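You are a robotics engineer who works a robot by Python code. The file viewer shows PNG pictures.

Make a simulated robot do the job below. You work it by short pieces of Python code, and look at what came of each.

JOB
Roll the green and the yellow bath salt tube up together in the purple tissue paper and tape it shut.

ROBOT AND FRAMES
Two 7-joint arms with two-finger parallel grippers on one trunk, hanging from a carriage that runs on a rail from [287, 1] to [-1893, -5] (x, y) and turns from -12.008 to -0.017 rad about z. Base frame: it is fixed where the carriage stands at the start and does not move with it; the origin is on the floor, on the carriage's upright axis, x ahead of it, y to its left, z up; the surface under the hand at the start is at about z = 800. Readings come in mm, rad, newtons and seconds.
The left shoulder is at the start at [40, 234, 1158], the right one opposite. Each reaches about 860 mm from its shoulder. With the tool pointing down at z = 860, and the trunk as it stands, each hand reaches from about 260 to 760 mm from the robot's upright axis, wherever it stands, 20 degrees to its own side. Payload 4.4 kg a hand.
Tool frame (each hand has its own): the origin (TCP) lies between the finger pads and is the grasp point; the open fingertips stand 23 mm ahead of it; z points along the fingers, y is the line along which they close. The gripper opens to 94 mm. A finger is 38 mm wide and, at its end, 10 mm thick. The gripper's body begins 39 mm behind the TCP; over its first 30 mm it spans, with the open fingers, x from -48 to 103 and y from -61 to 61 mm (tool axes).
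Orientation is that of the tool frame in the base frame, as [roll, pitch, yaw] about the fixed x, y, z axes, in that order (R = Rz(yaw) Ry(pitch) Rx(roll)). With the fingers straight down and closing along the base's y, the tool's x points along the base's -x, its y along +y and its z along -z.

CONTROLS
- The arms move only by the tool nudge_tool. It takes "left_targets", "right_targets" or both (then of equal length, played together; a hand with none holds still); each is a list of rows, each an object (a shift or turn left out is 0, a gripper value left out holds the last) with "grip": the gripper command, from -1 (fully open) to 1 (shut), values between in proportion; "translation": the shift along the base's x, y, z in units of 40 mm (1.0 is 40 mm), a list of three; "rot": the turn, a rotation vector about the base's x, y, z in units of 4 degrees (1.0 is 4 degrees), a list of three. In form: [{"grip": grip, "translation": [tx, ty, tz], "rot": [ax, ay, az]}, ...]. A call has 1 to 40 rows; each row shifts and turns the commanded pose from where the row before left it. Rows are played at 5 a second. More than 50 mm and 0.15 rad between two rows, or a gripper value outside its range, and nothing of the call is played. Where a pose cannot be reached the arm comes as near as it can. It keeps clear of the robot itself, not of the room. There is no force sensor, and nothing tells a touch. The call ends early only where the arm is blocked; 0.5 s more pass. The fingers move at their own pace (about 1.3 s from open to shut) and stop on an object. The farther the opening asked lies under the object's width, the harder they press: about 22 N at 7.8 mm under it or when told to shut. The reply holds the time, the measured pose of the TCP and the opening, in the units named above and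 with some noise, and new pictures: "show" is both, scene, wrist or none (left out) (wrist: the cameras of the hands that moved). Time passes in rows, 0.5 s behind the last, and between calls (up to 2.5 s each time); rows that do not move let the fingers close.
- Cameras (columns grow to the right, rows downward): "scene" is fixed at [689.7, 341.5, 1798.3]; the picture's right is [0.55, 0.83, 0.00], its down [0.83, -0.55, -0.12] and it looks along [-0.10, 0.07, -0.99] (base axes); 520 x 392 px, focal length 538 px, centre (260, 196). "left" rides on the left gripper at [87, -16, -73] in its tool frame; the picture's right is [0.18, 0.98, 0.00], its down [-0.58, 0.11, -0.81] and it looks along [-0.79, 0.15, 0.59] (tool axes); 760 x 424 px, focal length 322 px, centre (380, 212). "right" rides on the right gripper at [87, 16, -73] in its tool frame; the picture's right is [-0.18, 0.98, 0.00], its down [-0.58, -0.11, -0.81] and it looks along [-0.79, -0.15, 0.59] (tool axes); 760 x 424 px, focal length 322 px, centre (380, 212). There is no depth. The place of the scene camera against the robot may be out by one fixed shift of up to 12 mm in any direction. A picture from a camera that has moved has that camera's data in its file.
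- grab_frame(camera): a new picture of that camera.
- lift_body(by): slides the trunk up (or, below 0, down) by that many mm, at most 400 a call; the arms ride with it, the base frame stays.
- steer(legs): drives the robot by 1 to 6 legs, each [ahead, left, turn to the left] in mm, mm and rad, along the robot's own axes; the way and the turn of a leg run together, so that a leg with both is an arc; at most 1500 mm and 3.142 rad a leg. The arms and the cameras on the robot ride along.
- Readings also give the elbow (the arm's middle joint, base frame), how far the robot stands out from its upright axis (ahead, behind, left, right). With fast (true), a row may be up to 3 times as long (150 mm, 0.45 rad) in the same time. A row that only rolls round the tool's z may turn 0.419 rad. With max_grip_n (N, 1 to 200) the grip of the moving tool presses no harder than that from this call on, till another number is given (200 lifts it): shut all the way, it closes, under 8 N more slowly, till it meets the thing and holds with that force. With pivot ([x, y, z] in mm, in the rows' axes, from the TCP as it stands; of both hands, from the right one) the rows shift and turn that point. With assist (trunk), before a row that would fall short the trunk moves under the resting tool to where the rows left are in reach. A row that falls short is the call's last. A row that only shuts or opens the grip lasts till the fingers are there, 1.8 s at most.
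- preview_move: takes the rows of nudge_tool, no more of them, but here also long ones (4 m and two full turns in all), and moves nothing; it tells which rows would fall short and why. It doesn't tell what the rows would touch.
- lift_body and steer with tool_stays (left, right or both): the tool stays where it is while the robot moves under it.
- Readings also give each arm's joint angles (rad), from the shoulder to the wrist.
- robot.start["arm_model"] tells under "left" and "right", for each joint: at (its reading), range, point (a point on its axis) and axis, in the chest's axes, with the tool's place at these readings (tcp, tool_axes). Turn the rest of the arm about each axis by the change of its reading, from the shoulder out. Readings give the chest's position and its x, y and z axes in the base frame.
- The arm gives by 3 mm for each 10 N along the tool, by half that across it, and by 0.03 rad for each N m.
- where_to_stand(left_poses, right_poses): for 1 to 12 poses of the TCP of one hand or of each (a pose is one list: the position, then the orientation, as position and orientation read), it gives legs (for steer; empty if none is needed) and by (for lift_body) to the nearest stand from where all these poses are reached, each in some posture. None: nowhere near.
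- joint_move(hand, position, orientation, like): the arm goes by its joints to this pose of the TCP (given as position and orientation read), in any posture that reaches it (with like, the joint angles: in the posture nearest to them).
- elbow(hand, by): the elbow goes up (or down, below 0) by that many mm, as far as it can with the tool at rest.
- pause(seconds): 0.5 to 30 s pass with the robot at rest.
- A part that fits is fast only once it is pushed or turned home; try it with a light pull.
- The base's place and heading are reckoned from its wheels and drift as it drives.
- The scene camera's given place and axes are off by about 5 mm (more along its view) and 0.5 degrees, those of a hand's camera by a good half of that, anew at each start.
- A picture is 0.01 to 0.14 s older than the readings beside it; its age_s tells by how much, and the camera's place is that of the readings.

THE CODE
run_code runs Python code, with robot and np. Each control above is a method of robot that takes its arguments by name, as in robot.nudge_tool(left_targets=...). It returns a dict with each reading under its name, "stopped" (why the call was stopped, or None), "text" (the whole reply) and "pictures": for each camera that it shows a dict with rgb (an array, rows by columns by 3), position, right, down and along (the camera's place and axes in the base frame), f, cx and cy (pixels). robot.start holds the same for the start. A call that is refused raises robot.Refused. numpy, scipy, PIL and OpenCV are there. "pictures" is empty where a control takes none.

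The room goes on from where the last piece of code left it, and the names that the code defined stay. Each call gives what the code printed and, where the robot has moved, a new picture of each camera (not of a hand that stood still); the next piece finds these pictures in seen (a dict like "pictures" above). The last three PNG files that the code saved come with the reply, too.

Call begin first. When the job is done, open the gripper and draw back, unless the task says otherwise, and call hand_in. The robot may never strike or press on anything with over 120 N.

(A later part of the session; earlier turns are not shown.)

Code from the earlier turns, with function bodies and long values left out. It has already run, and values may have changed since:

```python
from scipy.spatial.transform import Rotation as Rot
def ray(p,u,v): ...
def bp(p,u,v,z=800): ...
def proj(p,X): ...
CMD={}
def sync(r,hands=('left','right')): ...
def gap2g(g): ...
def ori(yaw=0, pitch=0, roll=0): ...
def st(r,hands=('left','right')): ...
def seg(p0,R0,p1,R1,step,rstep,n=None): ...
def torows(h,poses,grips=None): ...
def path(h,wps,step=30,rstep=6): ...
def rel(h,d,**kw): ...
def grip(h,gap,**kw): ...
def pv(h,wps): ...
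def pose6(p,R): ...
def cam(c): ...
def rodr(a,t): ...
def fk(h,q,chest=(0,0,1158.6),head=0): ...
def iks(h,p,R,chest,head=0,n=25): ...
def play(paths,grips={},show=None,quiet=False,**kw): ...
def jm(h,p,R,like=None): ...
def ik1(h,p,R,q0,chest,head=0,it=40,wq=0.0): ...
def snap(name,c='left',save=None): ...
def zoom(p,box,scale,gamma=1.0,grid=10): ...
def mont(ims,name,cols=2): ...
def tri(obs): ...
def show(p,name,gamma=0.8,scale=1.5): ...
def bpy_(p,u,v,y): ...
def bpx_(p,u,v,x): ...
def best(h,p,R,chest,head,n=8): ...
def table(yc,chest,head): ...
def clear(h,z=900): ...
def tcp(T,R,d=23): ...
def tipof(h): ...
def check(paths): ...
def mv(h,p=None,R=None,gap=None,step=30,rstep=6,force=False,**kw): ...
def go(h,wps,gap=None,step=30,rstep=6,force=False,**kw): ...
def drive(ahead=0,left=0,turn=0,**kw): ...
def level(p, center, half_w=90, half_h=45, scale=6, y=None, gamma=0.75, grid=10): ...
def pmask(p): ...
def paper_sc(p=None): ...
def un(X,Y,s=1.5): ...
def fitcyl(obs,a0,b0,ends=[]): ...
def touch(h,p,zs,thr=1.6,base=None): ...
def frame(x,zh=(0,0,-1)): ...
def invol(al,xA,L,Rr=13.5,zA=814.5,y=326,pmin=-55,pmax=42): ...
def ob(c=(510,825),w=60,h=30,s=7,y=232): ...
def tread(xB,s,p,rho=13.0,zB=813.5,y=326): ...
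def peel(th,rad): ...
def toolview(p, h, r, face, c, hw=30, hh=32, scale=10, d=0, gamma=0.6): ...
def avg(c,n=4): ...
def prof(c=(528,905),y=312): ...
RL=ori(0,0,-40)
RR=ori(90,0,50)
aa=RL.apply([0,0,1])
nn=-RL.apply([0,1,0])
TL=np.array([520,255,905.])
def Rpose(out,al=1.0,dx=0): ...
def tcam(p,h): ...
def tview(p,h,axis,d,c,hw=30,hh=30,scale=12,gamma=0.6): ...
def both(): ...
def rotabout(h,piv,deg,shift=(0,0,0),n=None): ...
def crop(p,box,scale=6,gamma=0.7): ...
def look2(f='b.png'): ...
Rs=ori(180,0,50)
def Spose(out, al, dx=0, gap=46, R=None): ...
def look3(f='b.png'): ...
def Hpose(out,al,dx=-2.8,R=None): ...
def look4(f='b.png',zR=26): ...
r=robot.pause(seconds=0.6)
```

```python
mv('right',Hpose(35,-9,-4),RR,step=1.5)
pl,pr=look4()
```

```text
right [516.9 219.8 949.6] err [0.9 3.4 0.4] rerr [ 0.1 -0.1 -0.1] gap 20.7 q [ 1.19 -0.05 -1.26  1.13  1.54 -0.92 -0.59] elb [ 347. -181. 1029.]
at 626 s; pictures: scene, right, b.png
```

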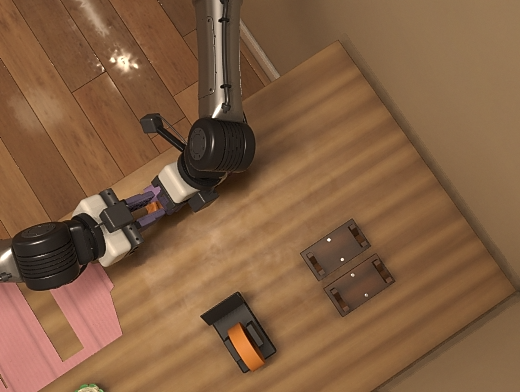

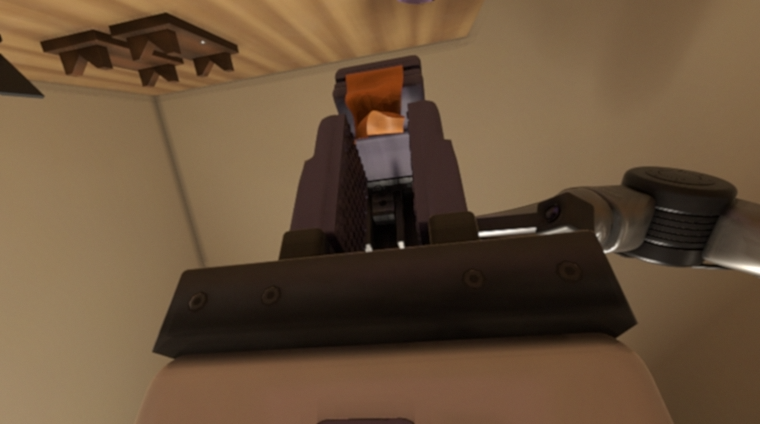

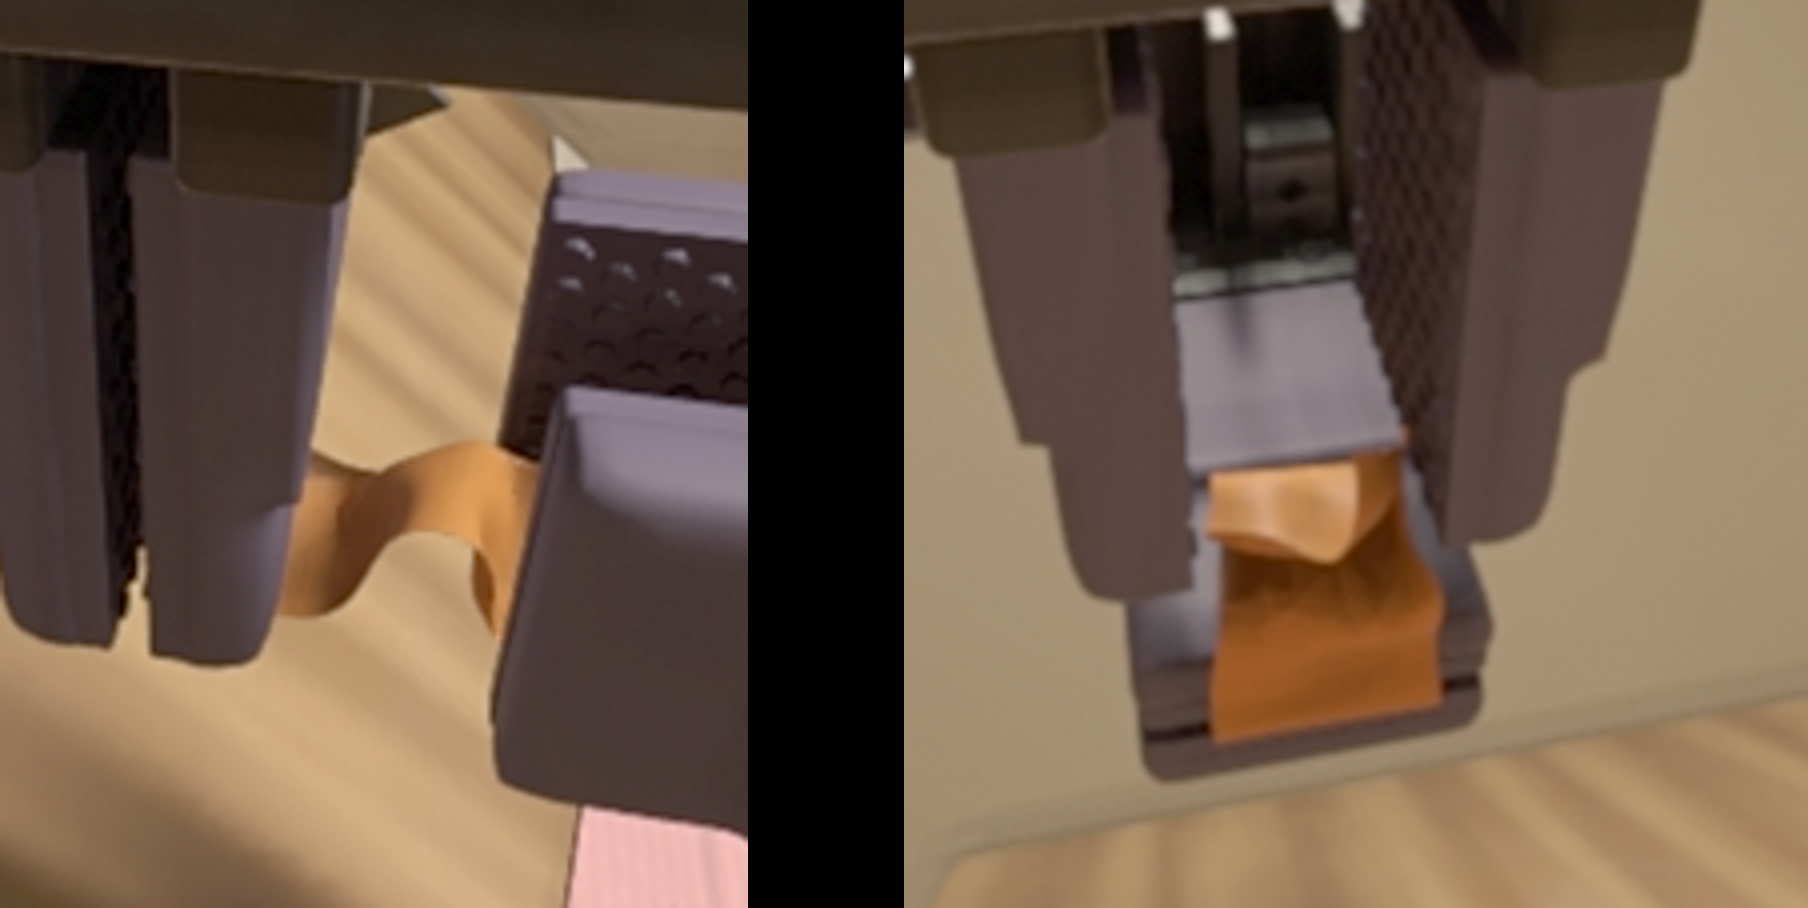

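```python
pa={'right':rotabout('right',TL,25,aa*5+nn*1)}
print(check(pa)); play(pa)
def look5(f='b.png',bl=(460,300,820,636),br=(400,300,740,636)):
    pl=avg('left',3); pr=avg('right',3)
    mont([crop(pl,bl,4),crop(pr,br,4)],f,2)
    return pl,pr
pl,pr=look5()
```

```text
True
right [518.2 199.9 925.5] err [ 2.2  2.6 -0. ] rerr [ 0.1  0.1 -0.1] gap 20.7 q [ 0.92 -0.   -1.03  1.16  1.78 -0.75 -1.05] elb [ 305. -205.  946.]
at 629 s; pictures: scene, right, b.png
```

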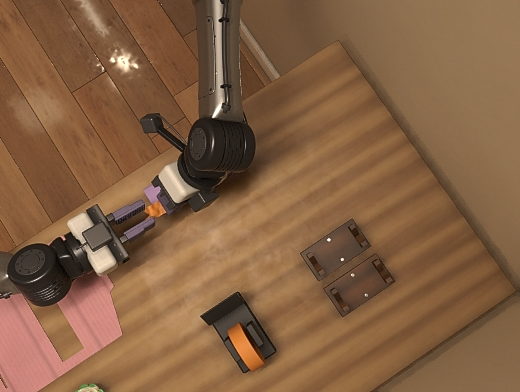

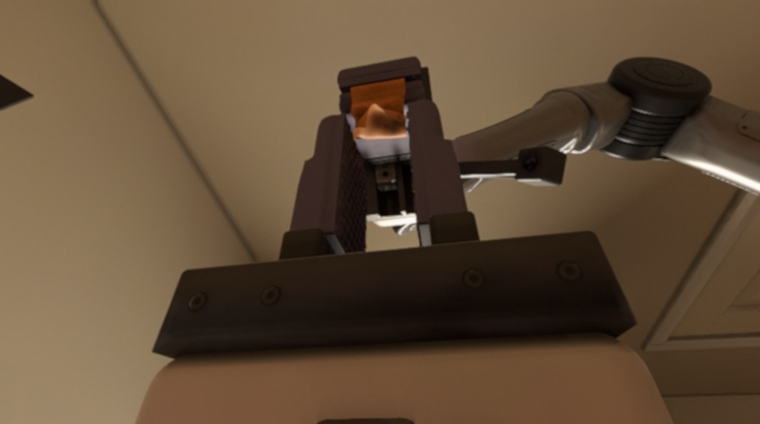

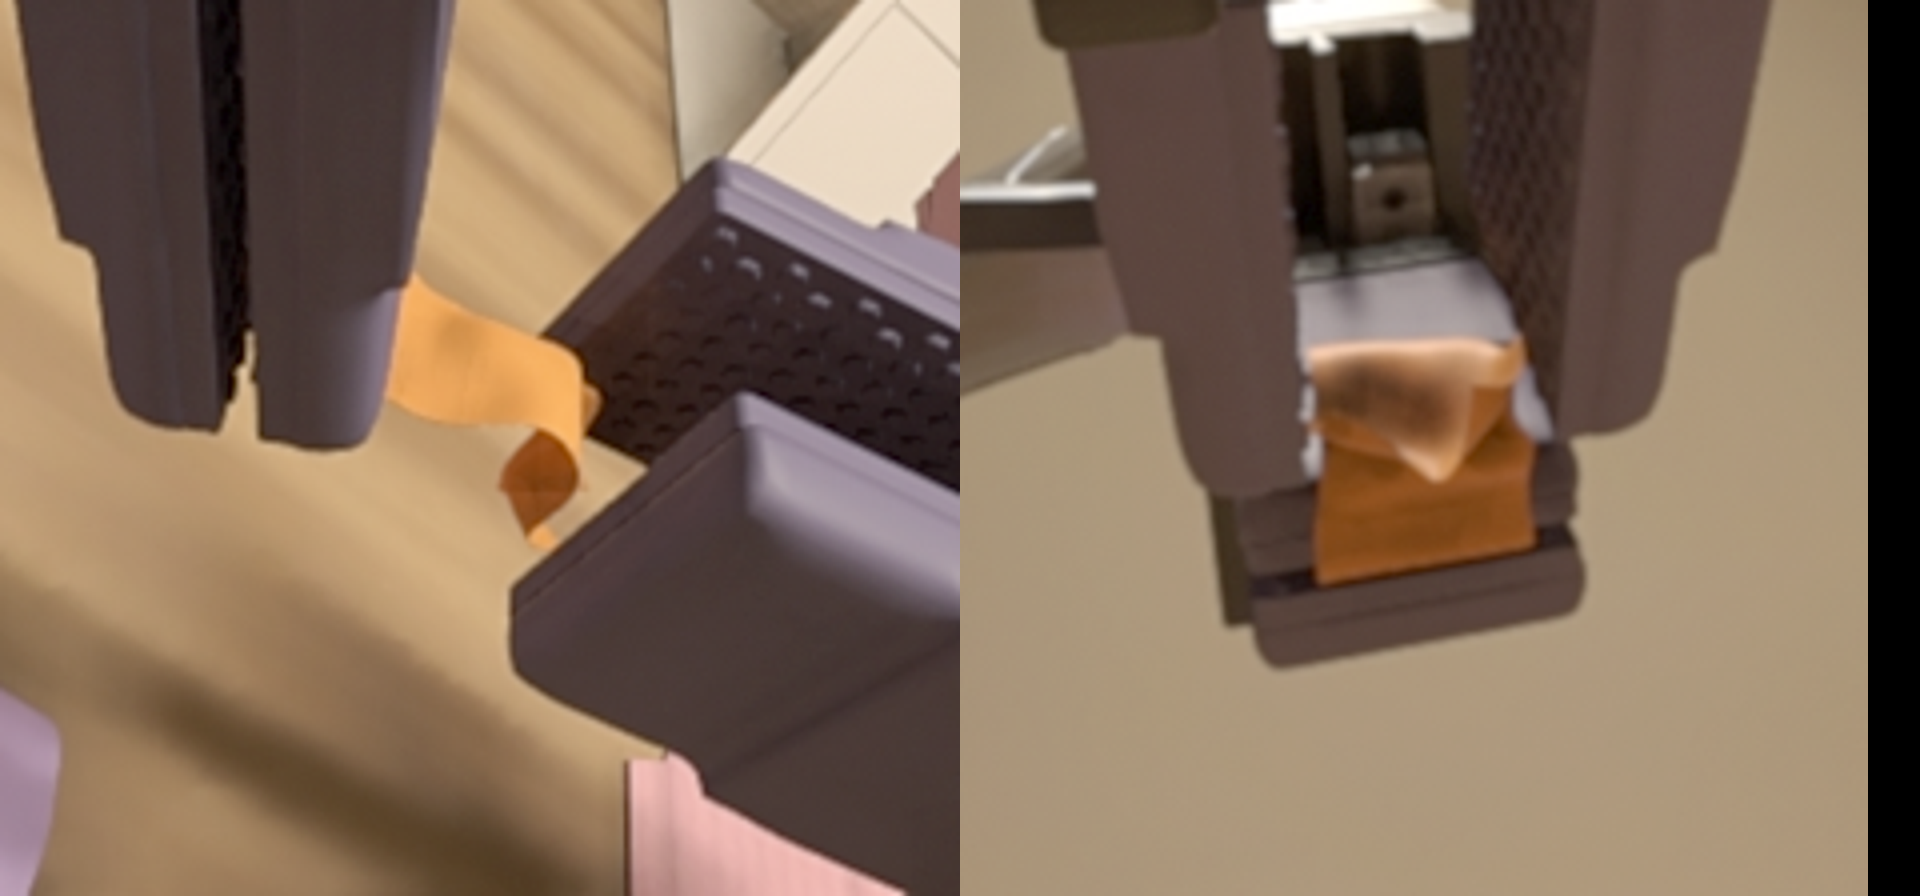

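```python
grip('right',36,max_grip_n=3)
pl,pr=look5('a.png')
p0,R0_=CMD['right']
mv('right',p0-15*R0_.apply([0,0,1]),R0_,step=3)
pl,pr=look5()
```

```text
right [518.2 199.8 925.4] err [ 2.2  2.5 -0.1] rerr [0.1 0.1 0. ] gap 36.0 q [ 0.92 -0.   -1.03  1.16  1.78 -0.75 -1.05] elb [ 305. -205.  946.]
right [517.4 184.6 929.3] err [ 1.4  1.8 -0.1] rerr [0.1 0.1 0. ] gap 36.0 q [ 0.92  0.04 -1.03  1.21  1.78 -0.76 -1.03] elb [ 305. -220.  941.]
at 631 s; pictures: scene, right, a.png, b.png
```

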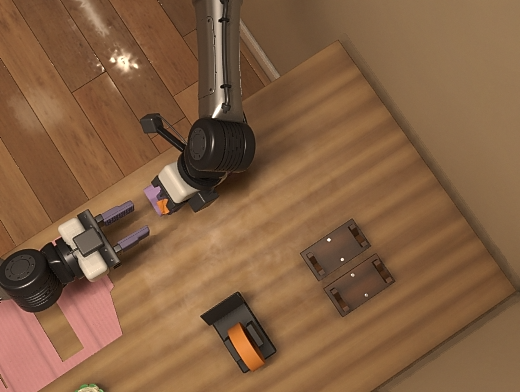

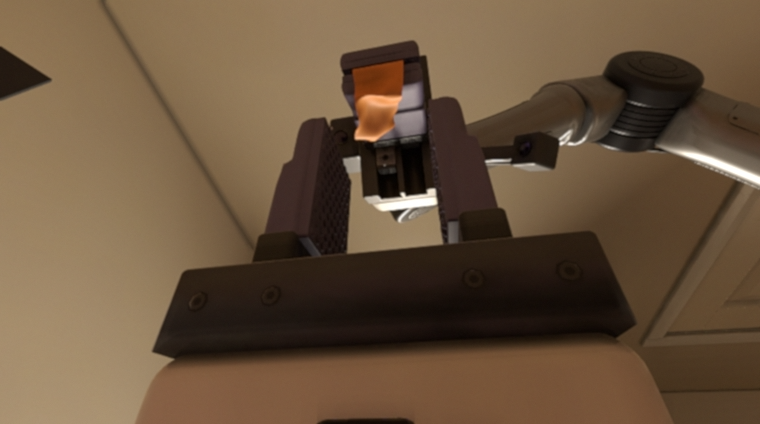

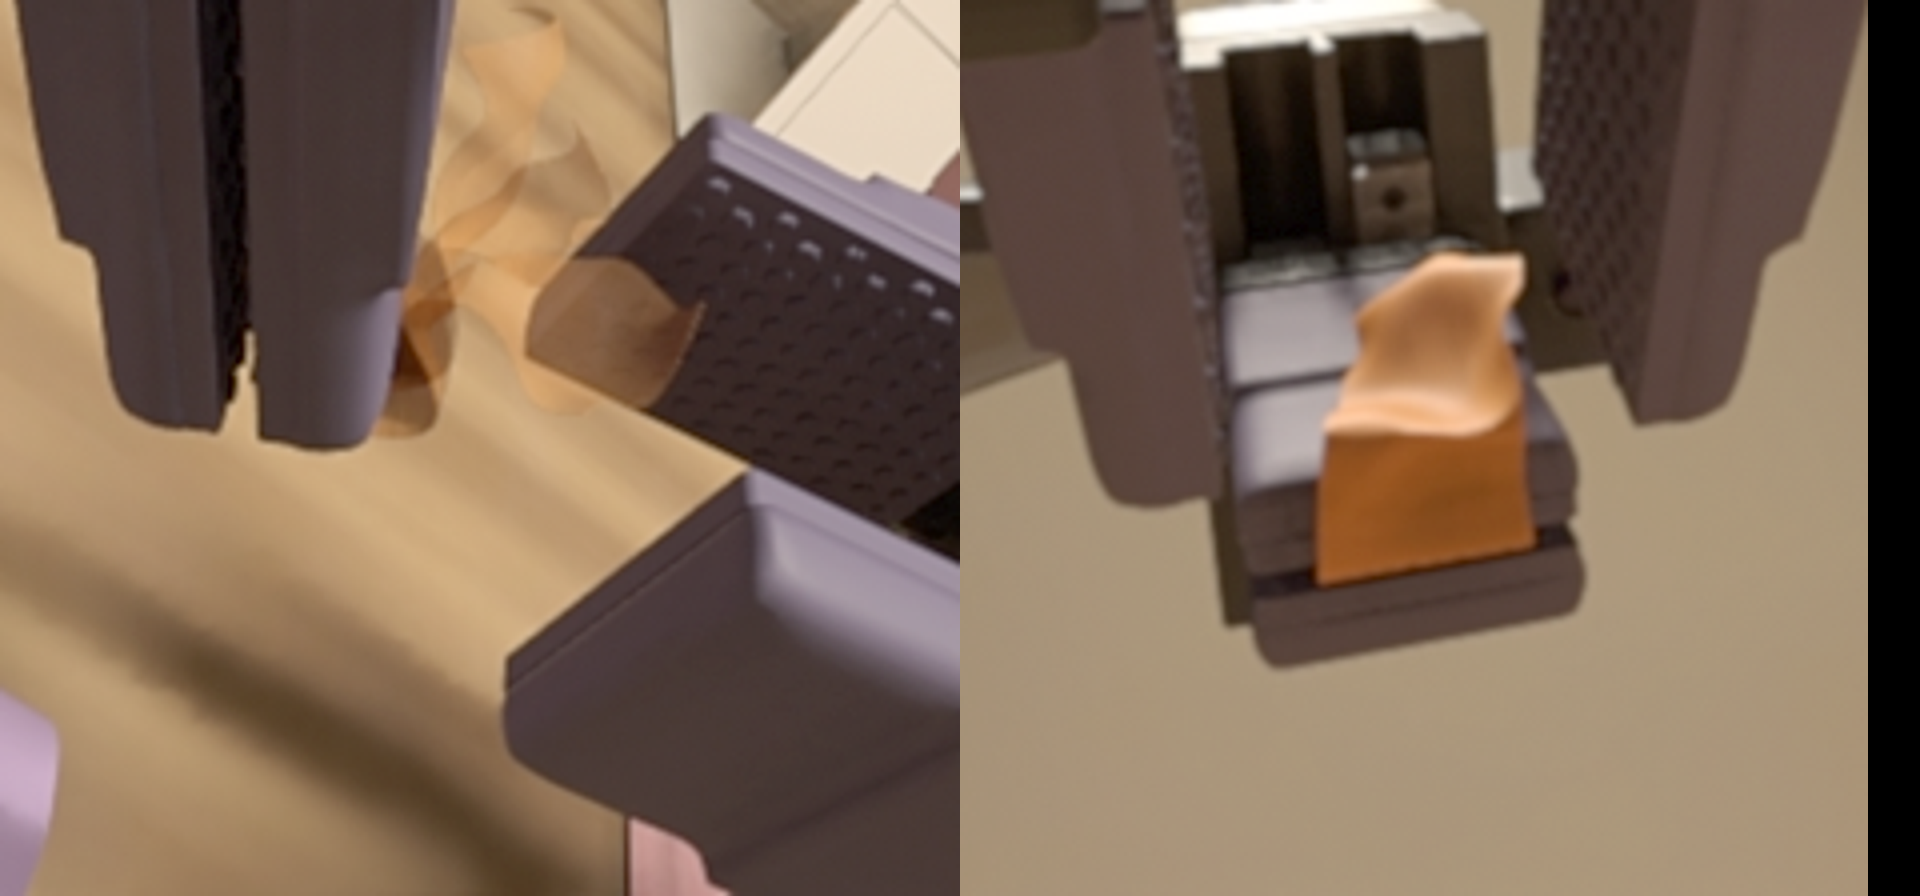

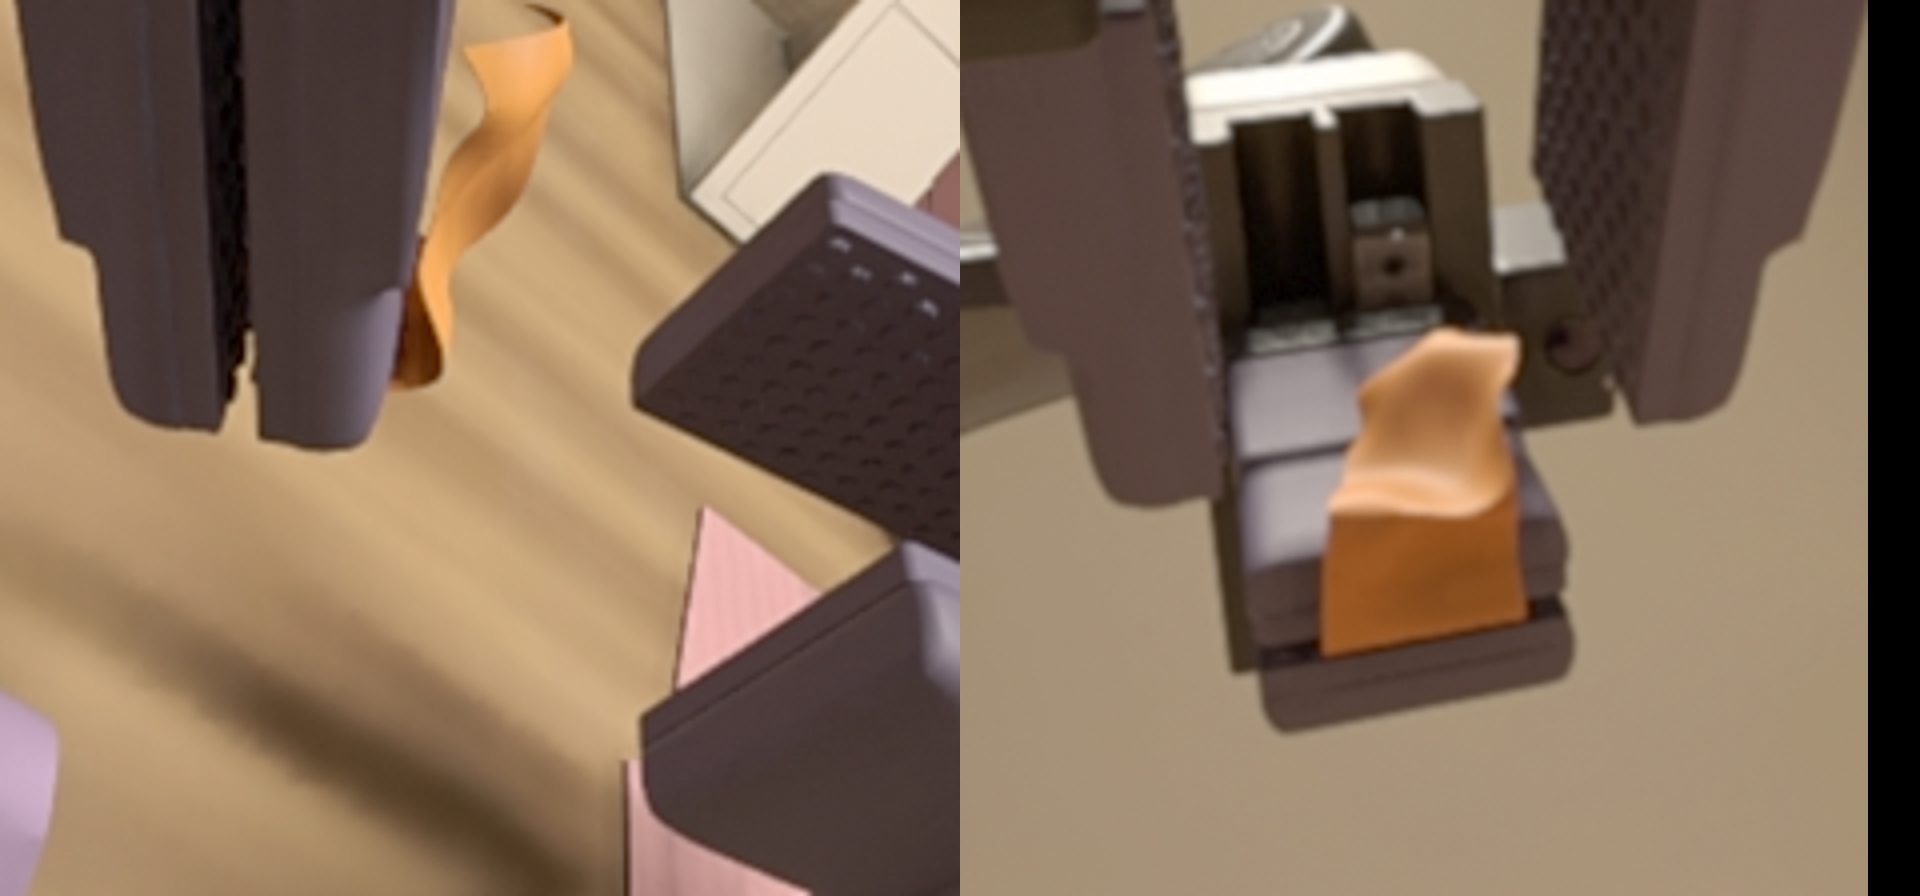

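```python
w=[(tcp(TL+nn*52+aa*5,RR),RR),(tcp(TL+nn*52,ori(135,0,50)),ori(135,0,50)),(tcp(TL+nn*50-aa*5,Rs),Rs),(Spose(40,-30,-2),Rs)]
pa={'right':path('right',w,15,6)}
print(check(pa)); play(pa,{'right':gap2g(46)})
pl=avg('left',4); pr=avg('right',4)
mont([crop(pl,(500,220,780,560),4),crop(pr,(420,300,760,636),4)],'b.png',2)
mont([tview(pl,'left','x',10,(-16,-3),18,32,11),tview(pl,'left','x',-13,(-16,-3),18,32,11),tview(pr,'right','z',42,(0,0),28,32,11)],'a.png',3)
```

```text
True
right [517.6 214.4 952.4] err [-0.4  3.2  1.5] rerr [-0.   0.1 -0.2] gap 45.8 q [ 1.2  -0.04 -1.26  1.15  1.54 -0.92 -2.15] elb [ 348. -185. 1029.]
at 636 s; pictures: scene, right, b.png, a.png
```

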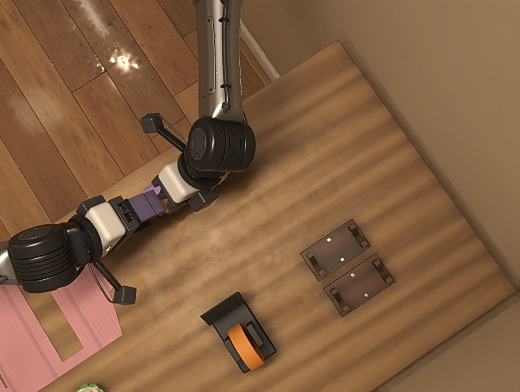

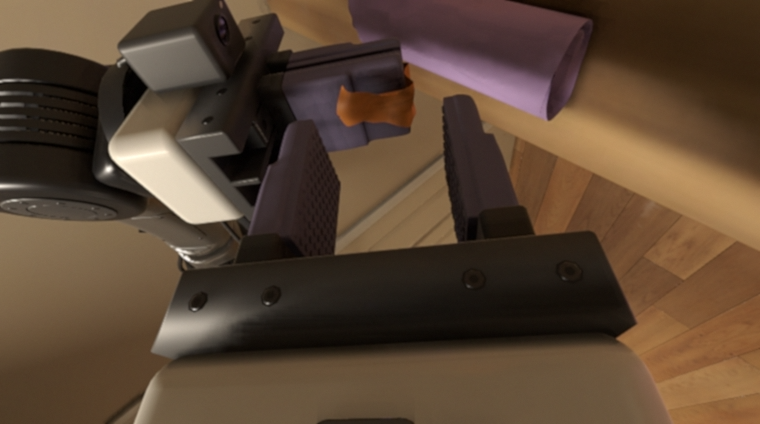

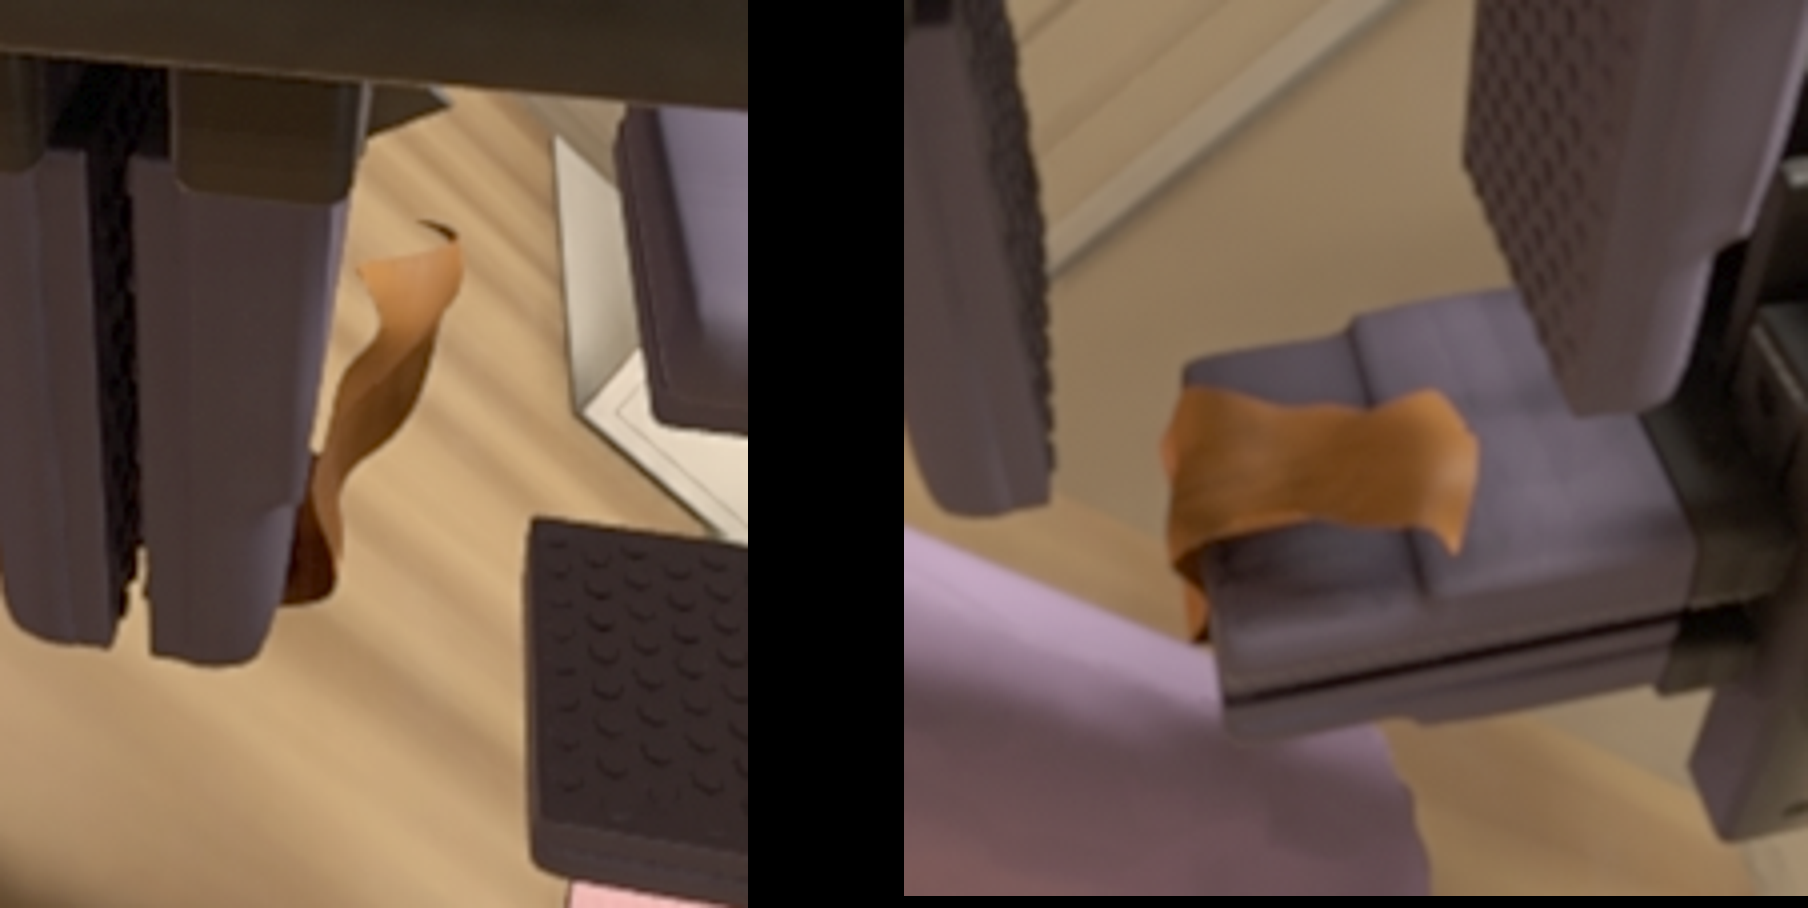

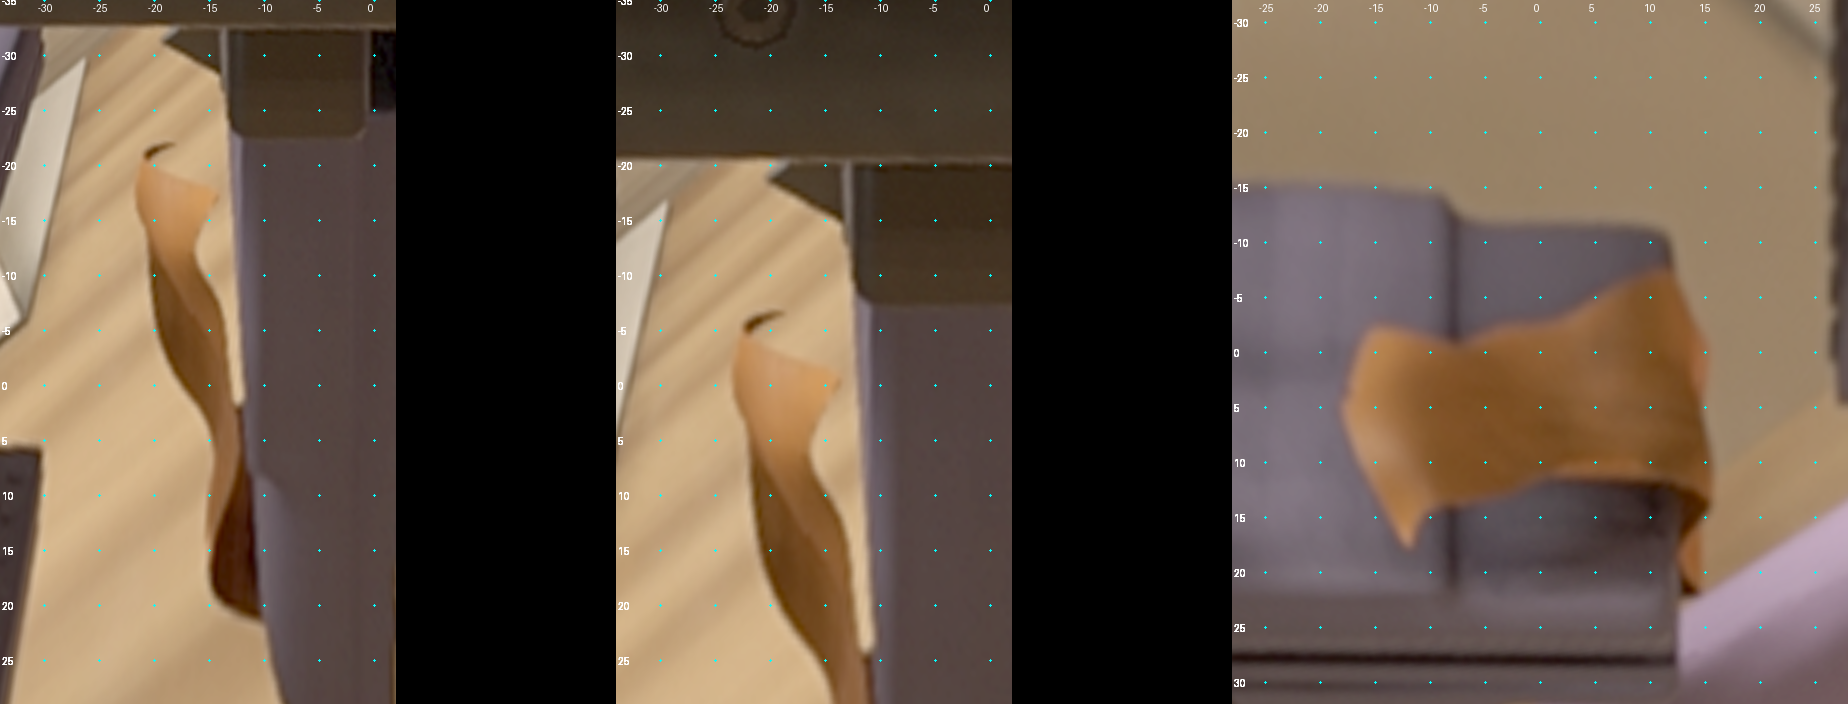

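```python
def frame(u,s):
    u=np.array(u,float); u/=np.linalg.norm(u); s=np.array(s,float); s-=u*(u@s); s/=np.linalg.norm(s)
    return Rot.from_matrix(np.stack([u,s,np.cross(u,s)],1))
def hands(K):
    # K: dict O (L pad edge), Q frame (u from R to L, s sticky normal), gL, gR (deg), l length, off (R offset in tape frame)
    M=K['Q'].as_matrix(); u,s=M[:,0],M[:,1]; gL,gR=np.radians(K['gL']),np.radians(K['gR'])
    zL=-u*np.cos(gL)+s*np.sin(gL); yL=-(s*np.cos(gL)+u*np.sin(gL))
    zR=u*np.cos(gR)+s*np.sin(gR); yR=-(s*np.cos(gR)-u*np.sin(gR))
    RL_=Rot.from_matrix(np.stack([np.cross(yL,zL),yL,zL],1)); RR_=Rot.from_matrix(np.stack([np.cross(yR,zR),yR,zR],1))
    O=np.array(K['O'],float)
    return (tcp(O,RL_),RL_),(tcp(O-u*K['l']+M@np.array(K.get('off',[0,0,0]),float),RR_),RR_)
def kint(A,B,t):
    K={k:np.array(A[k],float)*(1-t)+np.array(B[k],float)*t for k in ('O','gL','gR','l','off')}
    K['Q']=Rot.from_rotvec((B['Q']*A['Q'].inv()).as_rotvec()*t)*A['Q']; return K
def kpath(Ks,step=8,rstep=3):
    L=[];R=[]
    for A,B in zip(Ks[:-1],Ks[1:]):
        a,b=hands(A),hands(B)
        n=max([1]+[int(np.ceil(np.linalg.norm(b[i][0]-a[i][0])/step)) for i in (0,1)]+[int(np.ceil(np.degrees((b[i][1]*a[i][1].inv()).magnitude())/rstep)) for i in (0,1)])
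        for j in range(1,n+1):
            h=hands(kint(A,B,j/n)); L.append(h[0]); R.append(h[1])
    return {'left':L,'right':R}
def KK(O,u,s,gL,gR,l=42,off=(0,0,0)): return dict(O=np.array(O,float),Q=frame(u,s),gL=gL,gR=gR,l=l,off=np.array(off,float))
K0=KK(TL,-nn,-aa,-90,0)
h=hands(K0); print((h[0][1]*RL.inv()).magnitude(),(h[1][1]*Rs.inv()).magnitude(),h[0][0],CMD['left'][0])
K1=KK([500,255,975],[0,1,0],[0,0,1],0,0)
# spin about +u (=+y): z -> +x -> -z
K2a=KK([500,255,975],[0,1,0],[1,0,0],0,0)
K2b=KK([500,255,975],[0,1,0],[0,0,-1],10,0)
K3=KK([500,280,940],[0.7,0.7,0],[0,0,-1],70,20)
K4=KK([502,305,880],[1,0,0],[0,0,-1],85,22)
K5=KK([502,305,832],[1,0,0],[0,0,-1],85,22)
def kprev(Ks):
    pa=kpath(Ks,60,25)
    print(len(pa['left']))
    r=robot.preview_move(left_targets=torows('left',pa['left']),right_targets=torows('right',pa['right'])); print(r['text'][:1500]); return r
r=kprev([K0,K0,K1,K2a,K2b,K3,K4,K5])
```

```text
1.1102230246251565e-16 1.6529836499704674e-16 [520.         269.78411502 922.61902219] [520.         269.78411502 922.61902219]
18
right hand would fall short: row 15, 17, 18 (row 15: the arm would meet the robot's body; short by 8.0 mm and 0.087 rad; no clear posture reaches the last pose from here; it does with the tool turned by [0.14, 0.367, 0.349] rad about the base axes; with assist the robot looks for a place from which the rows are in reach)
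at 636 s; pictures: scene
```

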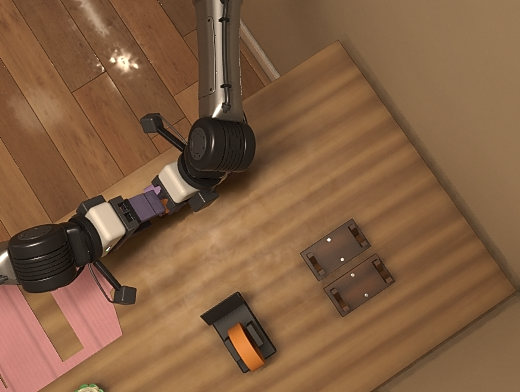

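```python
for yaw in (15,22,30,37,45):
  for (gL,gR) in ((85,22),(70,35),(60,45)):
    u=[np.cos(np.radians(yaw)),np.sin(np.radians(yaw)),0]
    K3=KK([500,280,940],[0.5,0.87,0],[0,0,-1],gL-15,gR-5)
    K4=KK([500,300,880],u,[0,0,-1],gL,gR); K5=KK([500,300,832],u,[0,0,-1],gL,gR)
    pa=kpath([K0,K0,K1,K2a,K2b,K3,K4,K5],60,25)
    t=robot.preview_move(left_targets=torows('left',pa['left']),right_targets=torows('right',pa['right']))['text']
    print(yaw,gL,gR,len(pa['left']),t[:260])
```

```text
15 85 22 18 right hand would fall short: row 16 (row 16: the arm would meet the robot's body; short by 21.0 mm and 0.192 rad; another posture of the arm reaches the last pose; with assist the robot looks for a place from which the rows are in reach)
15 70 35 18 every row is in reach
15 60 45 17 every row is in reach
22 85 22 18 right hand would fall short: row 16, 17, 18 (row 16: joint 2, 3, 5 at its end (1 is at the shoulder); short by 27.0 mm and 0.244 rad; another posture of the arm reaches the last pose; with assist the robot looks for a place from which the rows are in reach)
22 70 35 18 every row is in reach
22 60 45 17 every row is in reach
30 85 22 18 right hand would fall short: row 16 (row 16: the arm would meet the robot's body; short by 10.0 mm and 0.07 rad; another posture of the arm reaches the last pose; with assist the robot looks for a place from which the rows are in reach)
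30 70 35 18 every row is in reach
30 60 45 17 every row is in reach
37 85 22 18 right hand would fall short: row 16, 17, 18 (row 16: joint 2, 3, 5 at its end (1 is at the shoulder); short by 17.0 mm and 0.122 rad; another posture of the arm reaches the last pose; with assist the robot looks for a place from which the rows are in reach)
37 70 35 18 every row is in reach
37 60 45 17 every row is in reach
45 85 22 18 right hand would fall short: row 17 (row 17: the arm would meet the robot's body; short by 25.0 mm and 0.105 rad; another posture of the arm reaches the last pose; with assist the robot looks for a place from which the rows are in reach)
45 70 35 18 every row is in reach
45 60 45 17 every row is in reach
at 636 s; pictures: scene
```

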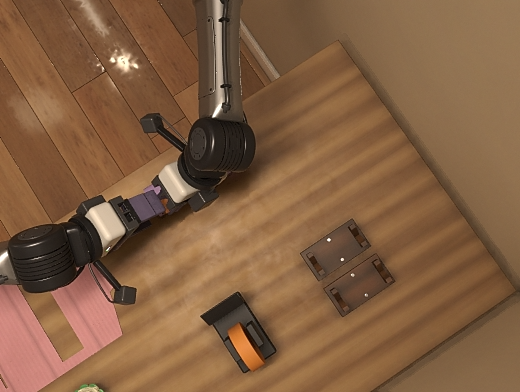

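```python
for yaw in (0,8):
  for (gL,gR) in ((70,35),(65,40),(60,45)):
    u=[np.cos(np.radians(yaw)),np.sin(np.radians(yaw)),0]
    K3=KK([500,280,940],[0.5,0.87,0],[0,0,-1],gL-15,gR-5)
    K4=KK([500,300,880],u,[0,0,-1],gL,gR); K5=KK([500,300,832],u,[0,0,-1],gL,gR)
    pa=kpath([K0,K0,K1,K2a,K2b,K3,K4,K5],30,11)
    t=robot.preview_move(left_targets=torows('left',pa['left'][:40]),right_targets=torows('right',pa['right'][:40]))['text']
    print(yaw,gL,gR,len(pa['left']),t[:260])
mv('right',Spose(19,-29,0.5),Rs,step=3)
look3()
```

```text
0 70 35 37 right hand would fall short: row 34, 35, 36, 37 (row 34: the arm would meet the robot's body; short by 4.0 mm and 0.052 rad; no clear posture reaches the last pose from here; it does with the tool turned by [0.157, 0.0, 0.209] rad about the base axes; with ass
0 65 40 37 right hand would fall short: row 33, 35, 36, 37 (row 33: the arm would meet the robot's body; short by 4.0 mm and 0.035 rad; no clear posture reaches the last pose from here; it does with the tool turned by [0.175, 0.0, 0.192] rad about the base axes; with ass
0 60 45 37 right hand would fall short: row 35, 36, 37 (row 35: joint 2, 7 at its end (1 is at the shoulder); short by 16.0 mm and 0.157 rad; no clear posture reaches the last pose from here; it does with the tool turned by [0.192, 0.0, 0.192] rad about the base axes; wi
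8 70 35 36 right hand would fall short: row 34, 35, 36 (row 34: the arm would meet the robot's body; short by 15.0 mm and 0.14 rad; no clear posture reaches the last pose from here; it does with the tool turned by [0.087, 0.192, 0.157] rad about the base axes; with assis
8 65 40 36 right hand would fall short: row 33, 35, 36 (row 33: the arm would meet the robot's body; short by 5.0 mm and 0.052 rad; no clear posture reaches the last pose from here; it does with the tool turned by [0.087, 0.192, 0.14] rad about the base axes; with assist
8 60 45 36 right hand would fall short: row 34, 35, 36 (row 34: joint 2, 7 at its end (1 is at the shoulder); short by 4.0 mm and 0.035 rad; no clear posture reaches the last pose from here; it does with the tool turned by [0.105, 0.209, 0.122] rad about the base axes; w
right [520.6 229.  938. ] err [0.1 2.3 1.4] rerr [-0.1  0.1 -0.3] gap 45.8 q [ 1.18 -0.09 -1.26  1.07  1.54 -0.91 -2.2 ] elb [ 346. -166. 1028.]
at 638 s; pictures: scene, right, b.png
```

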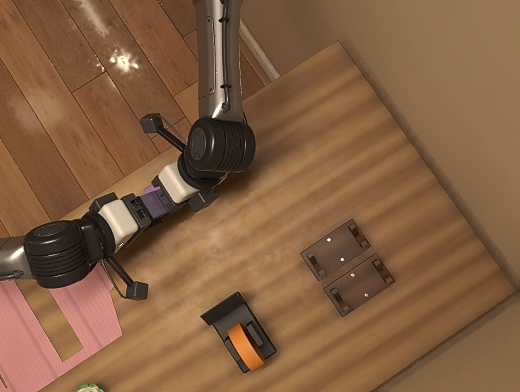

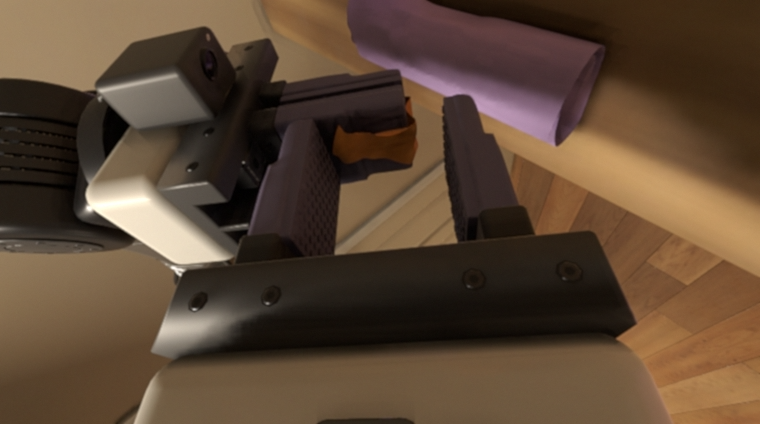

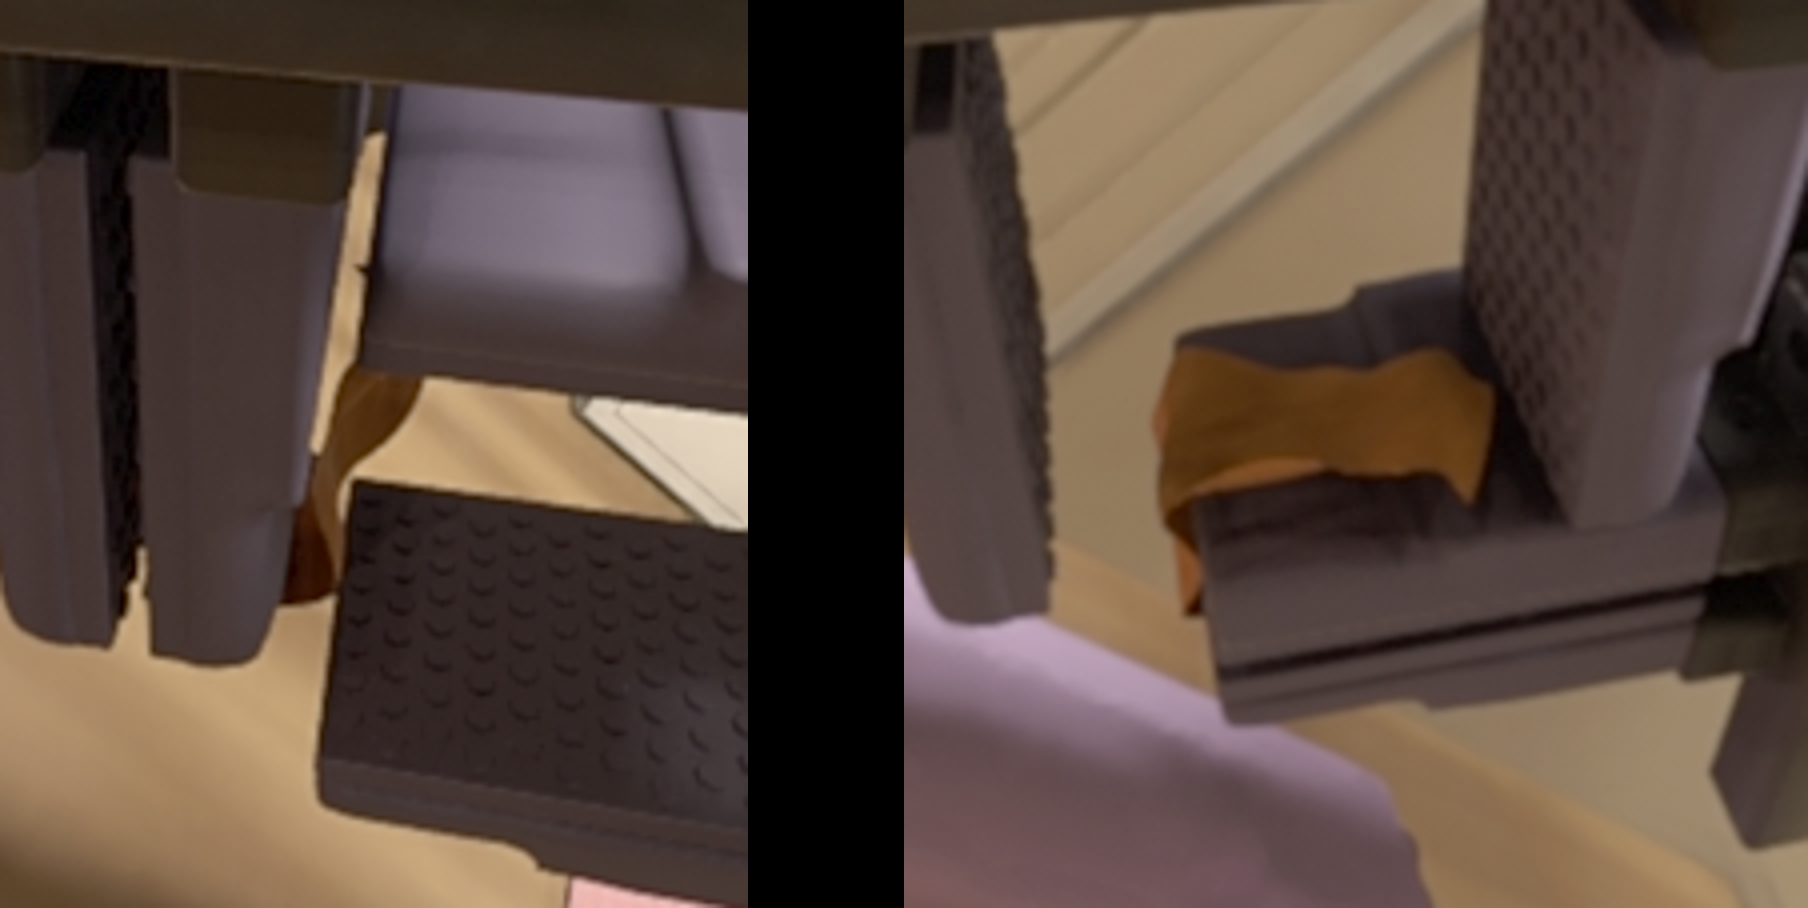

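```python
go('right',[(Spose(19,-24,0.5),Rs),(Spose(24,-22,0.5),Rs)],step=1.0) if False else None
pa={'right':path('right',[(Spose(19,-24,0.5),Rs),(Spose(24,-22,0.5),Rs)],1.0,3)}
play(pa)
look3()
```

```text
right [522.2 218.9 934.6] err [1.7 0.5 0.2] rerr [-0.1  0.1 -0.3] gap 45.8 q [ 1.18 -0.06 -1.28  1.09  1.56 -0.9  -2.2 ] elb [ 346. -178. 1026.]
at 641 s; pictures: scene, right, b.png
```

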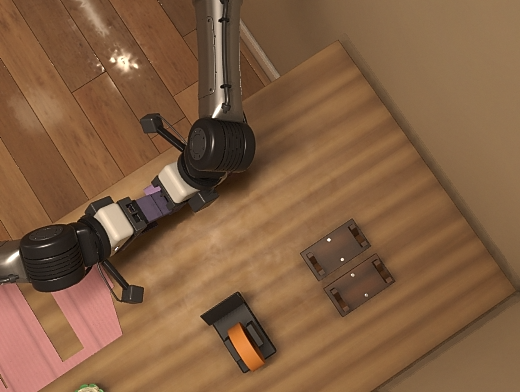

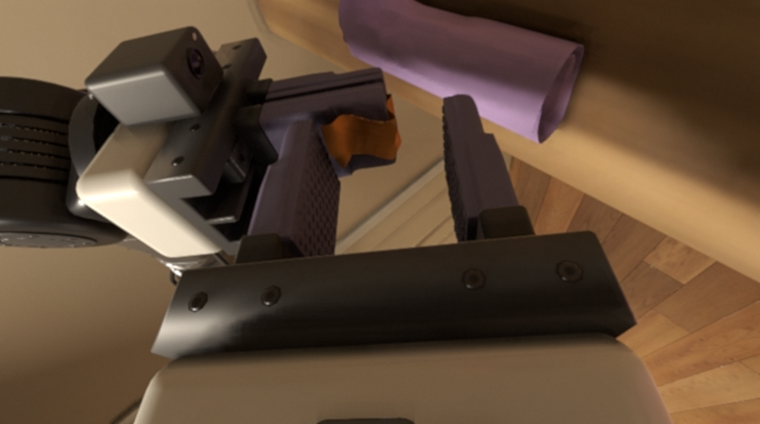

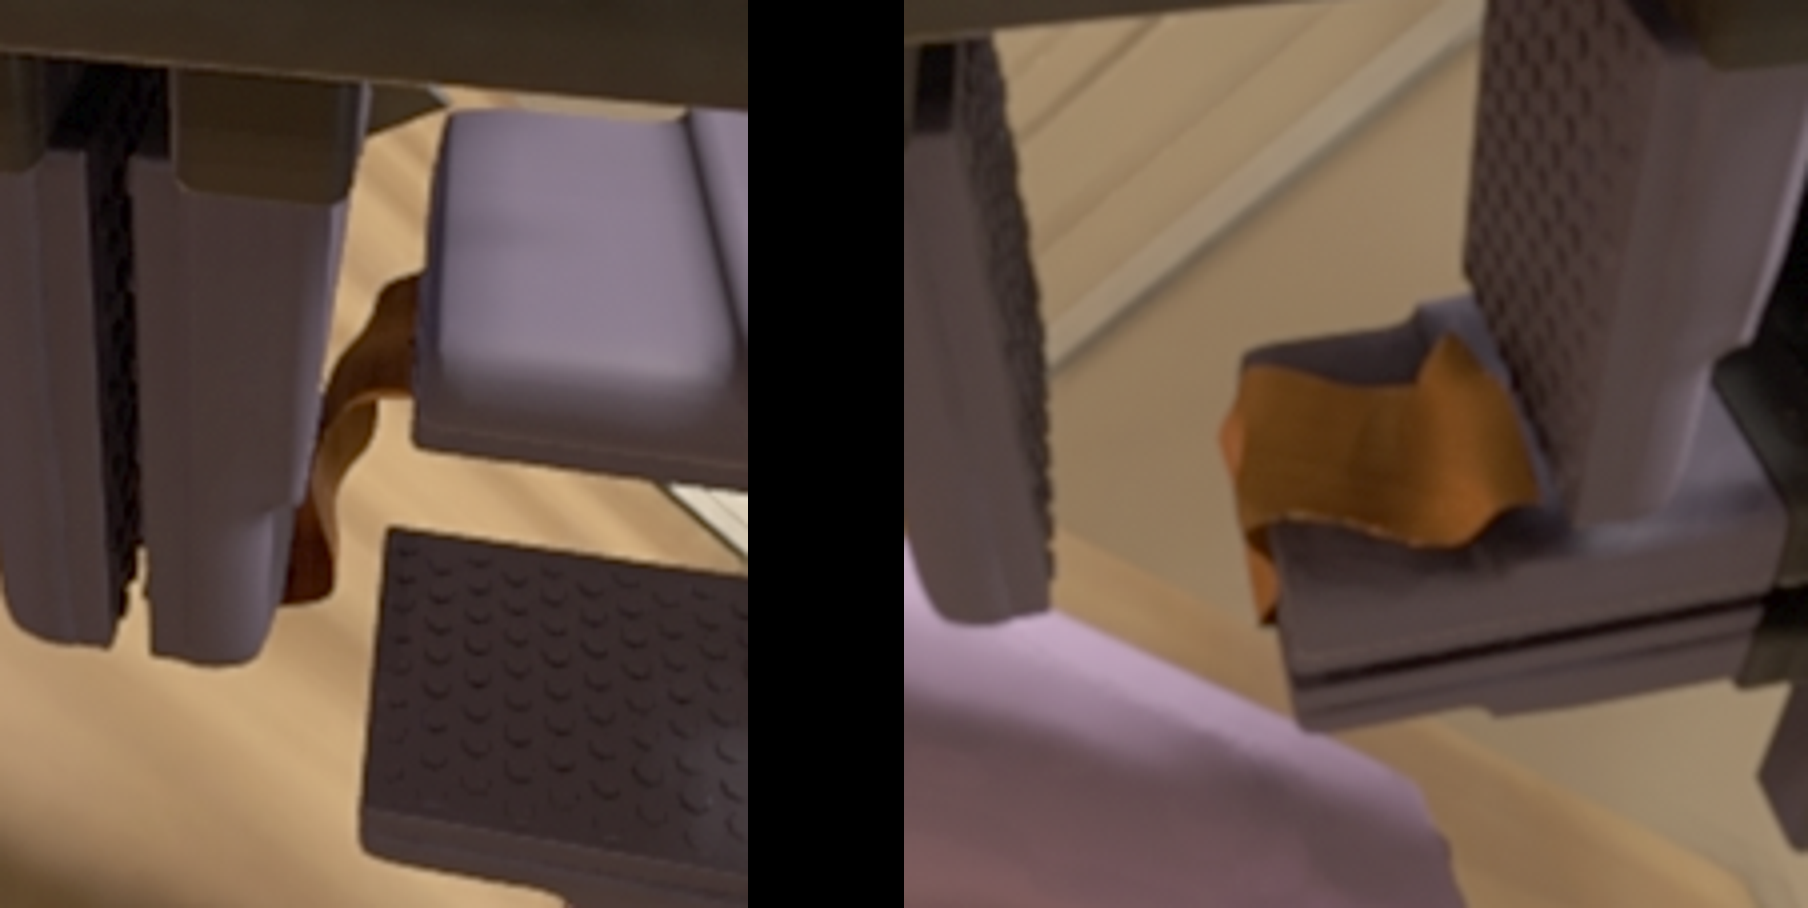

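```python
mv('right',Spose(24.5,-16.5,0.5),Rs,step=1.0)
look3()
```

```text
right [521.1 216.3 931.8] err [0.6 1.9 1.2] rerr [-0.1  0.1 -0.3] gap 45.8 q [ 1.18 -0.05 -1.28  1.1   1.56 -0.9  -2.2 ] elb [ 343. -180. 1024.]
at 642 s; pictures: scene, right, b.png
```

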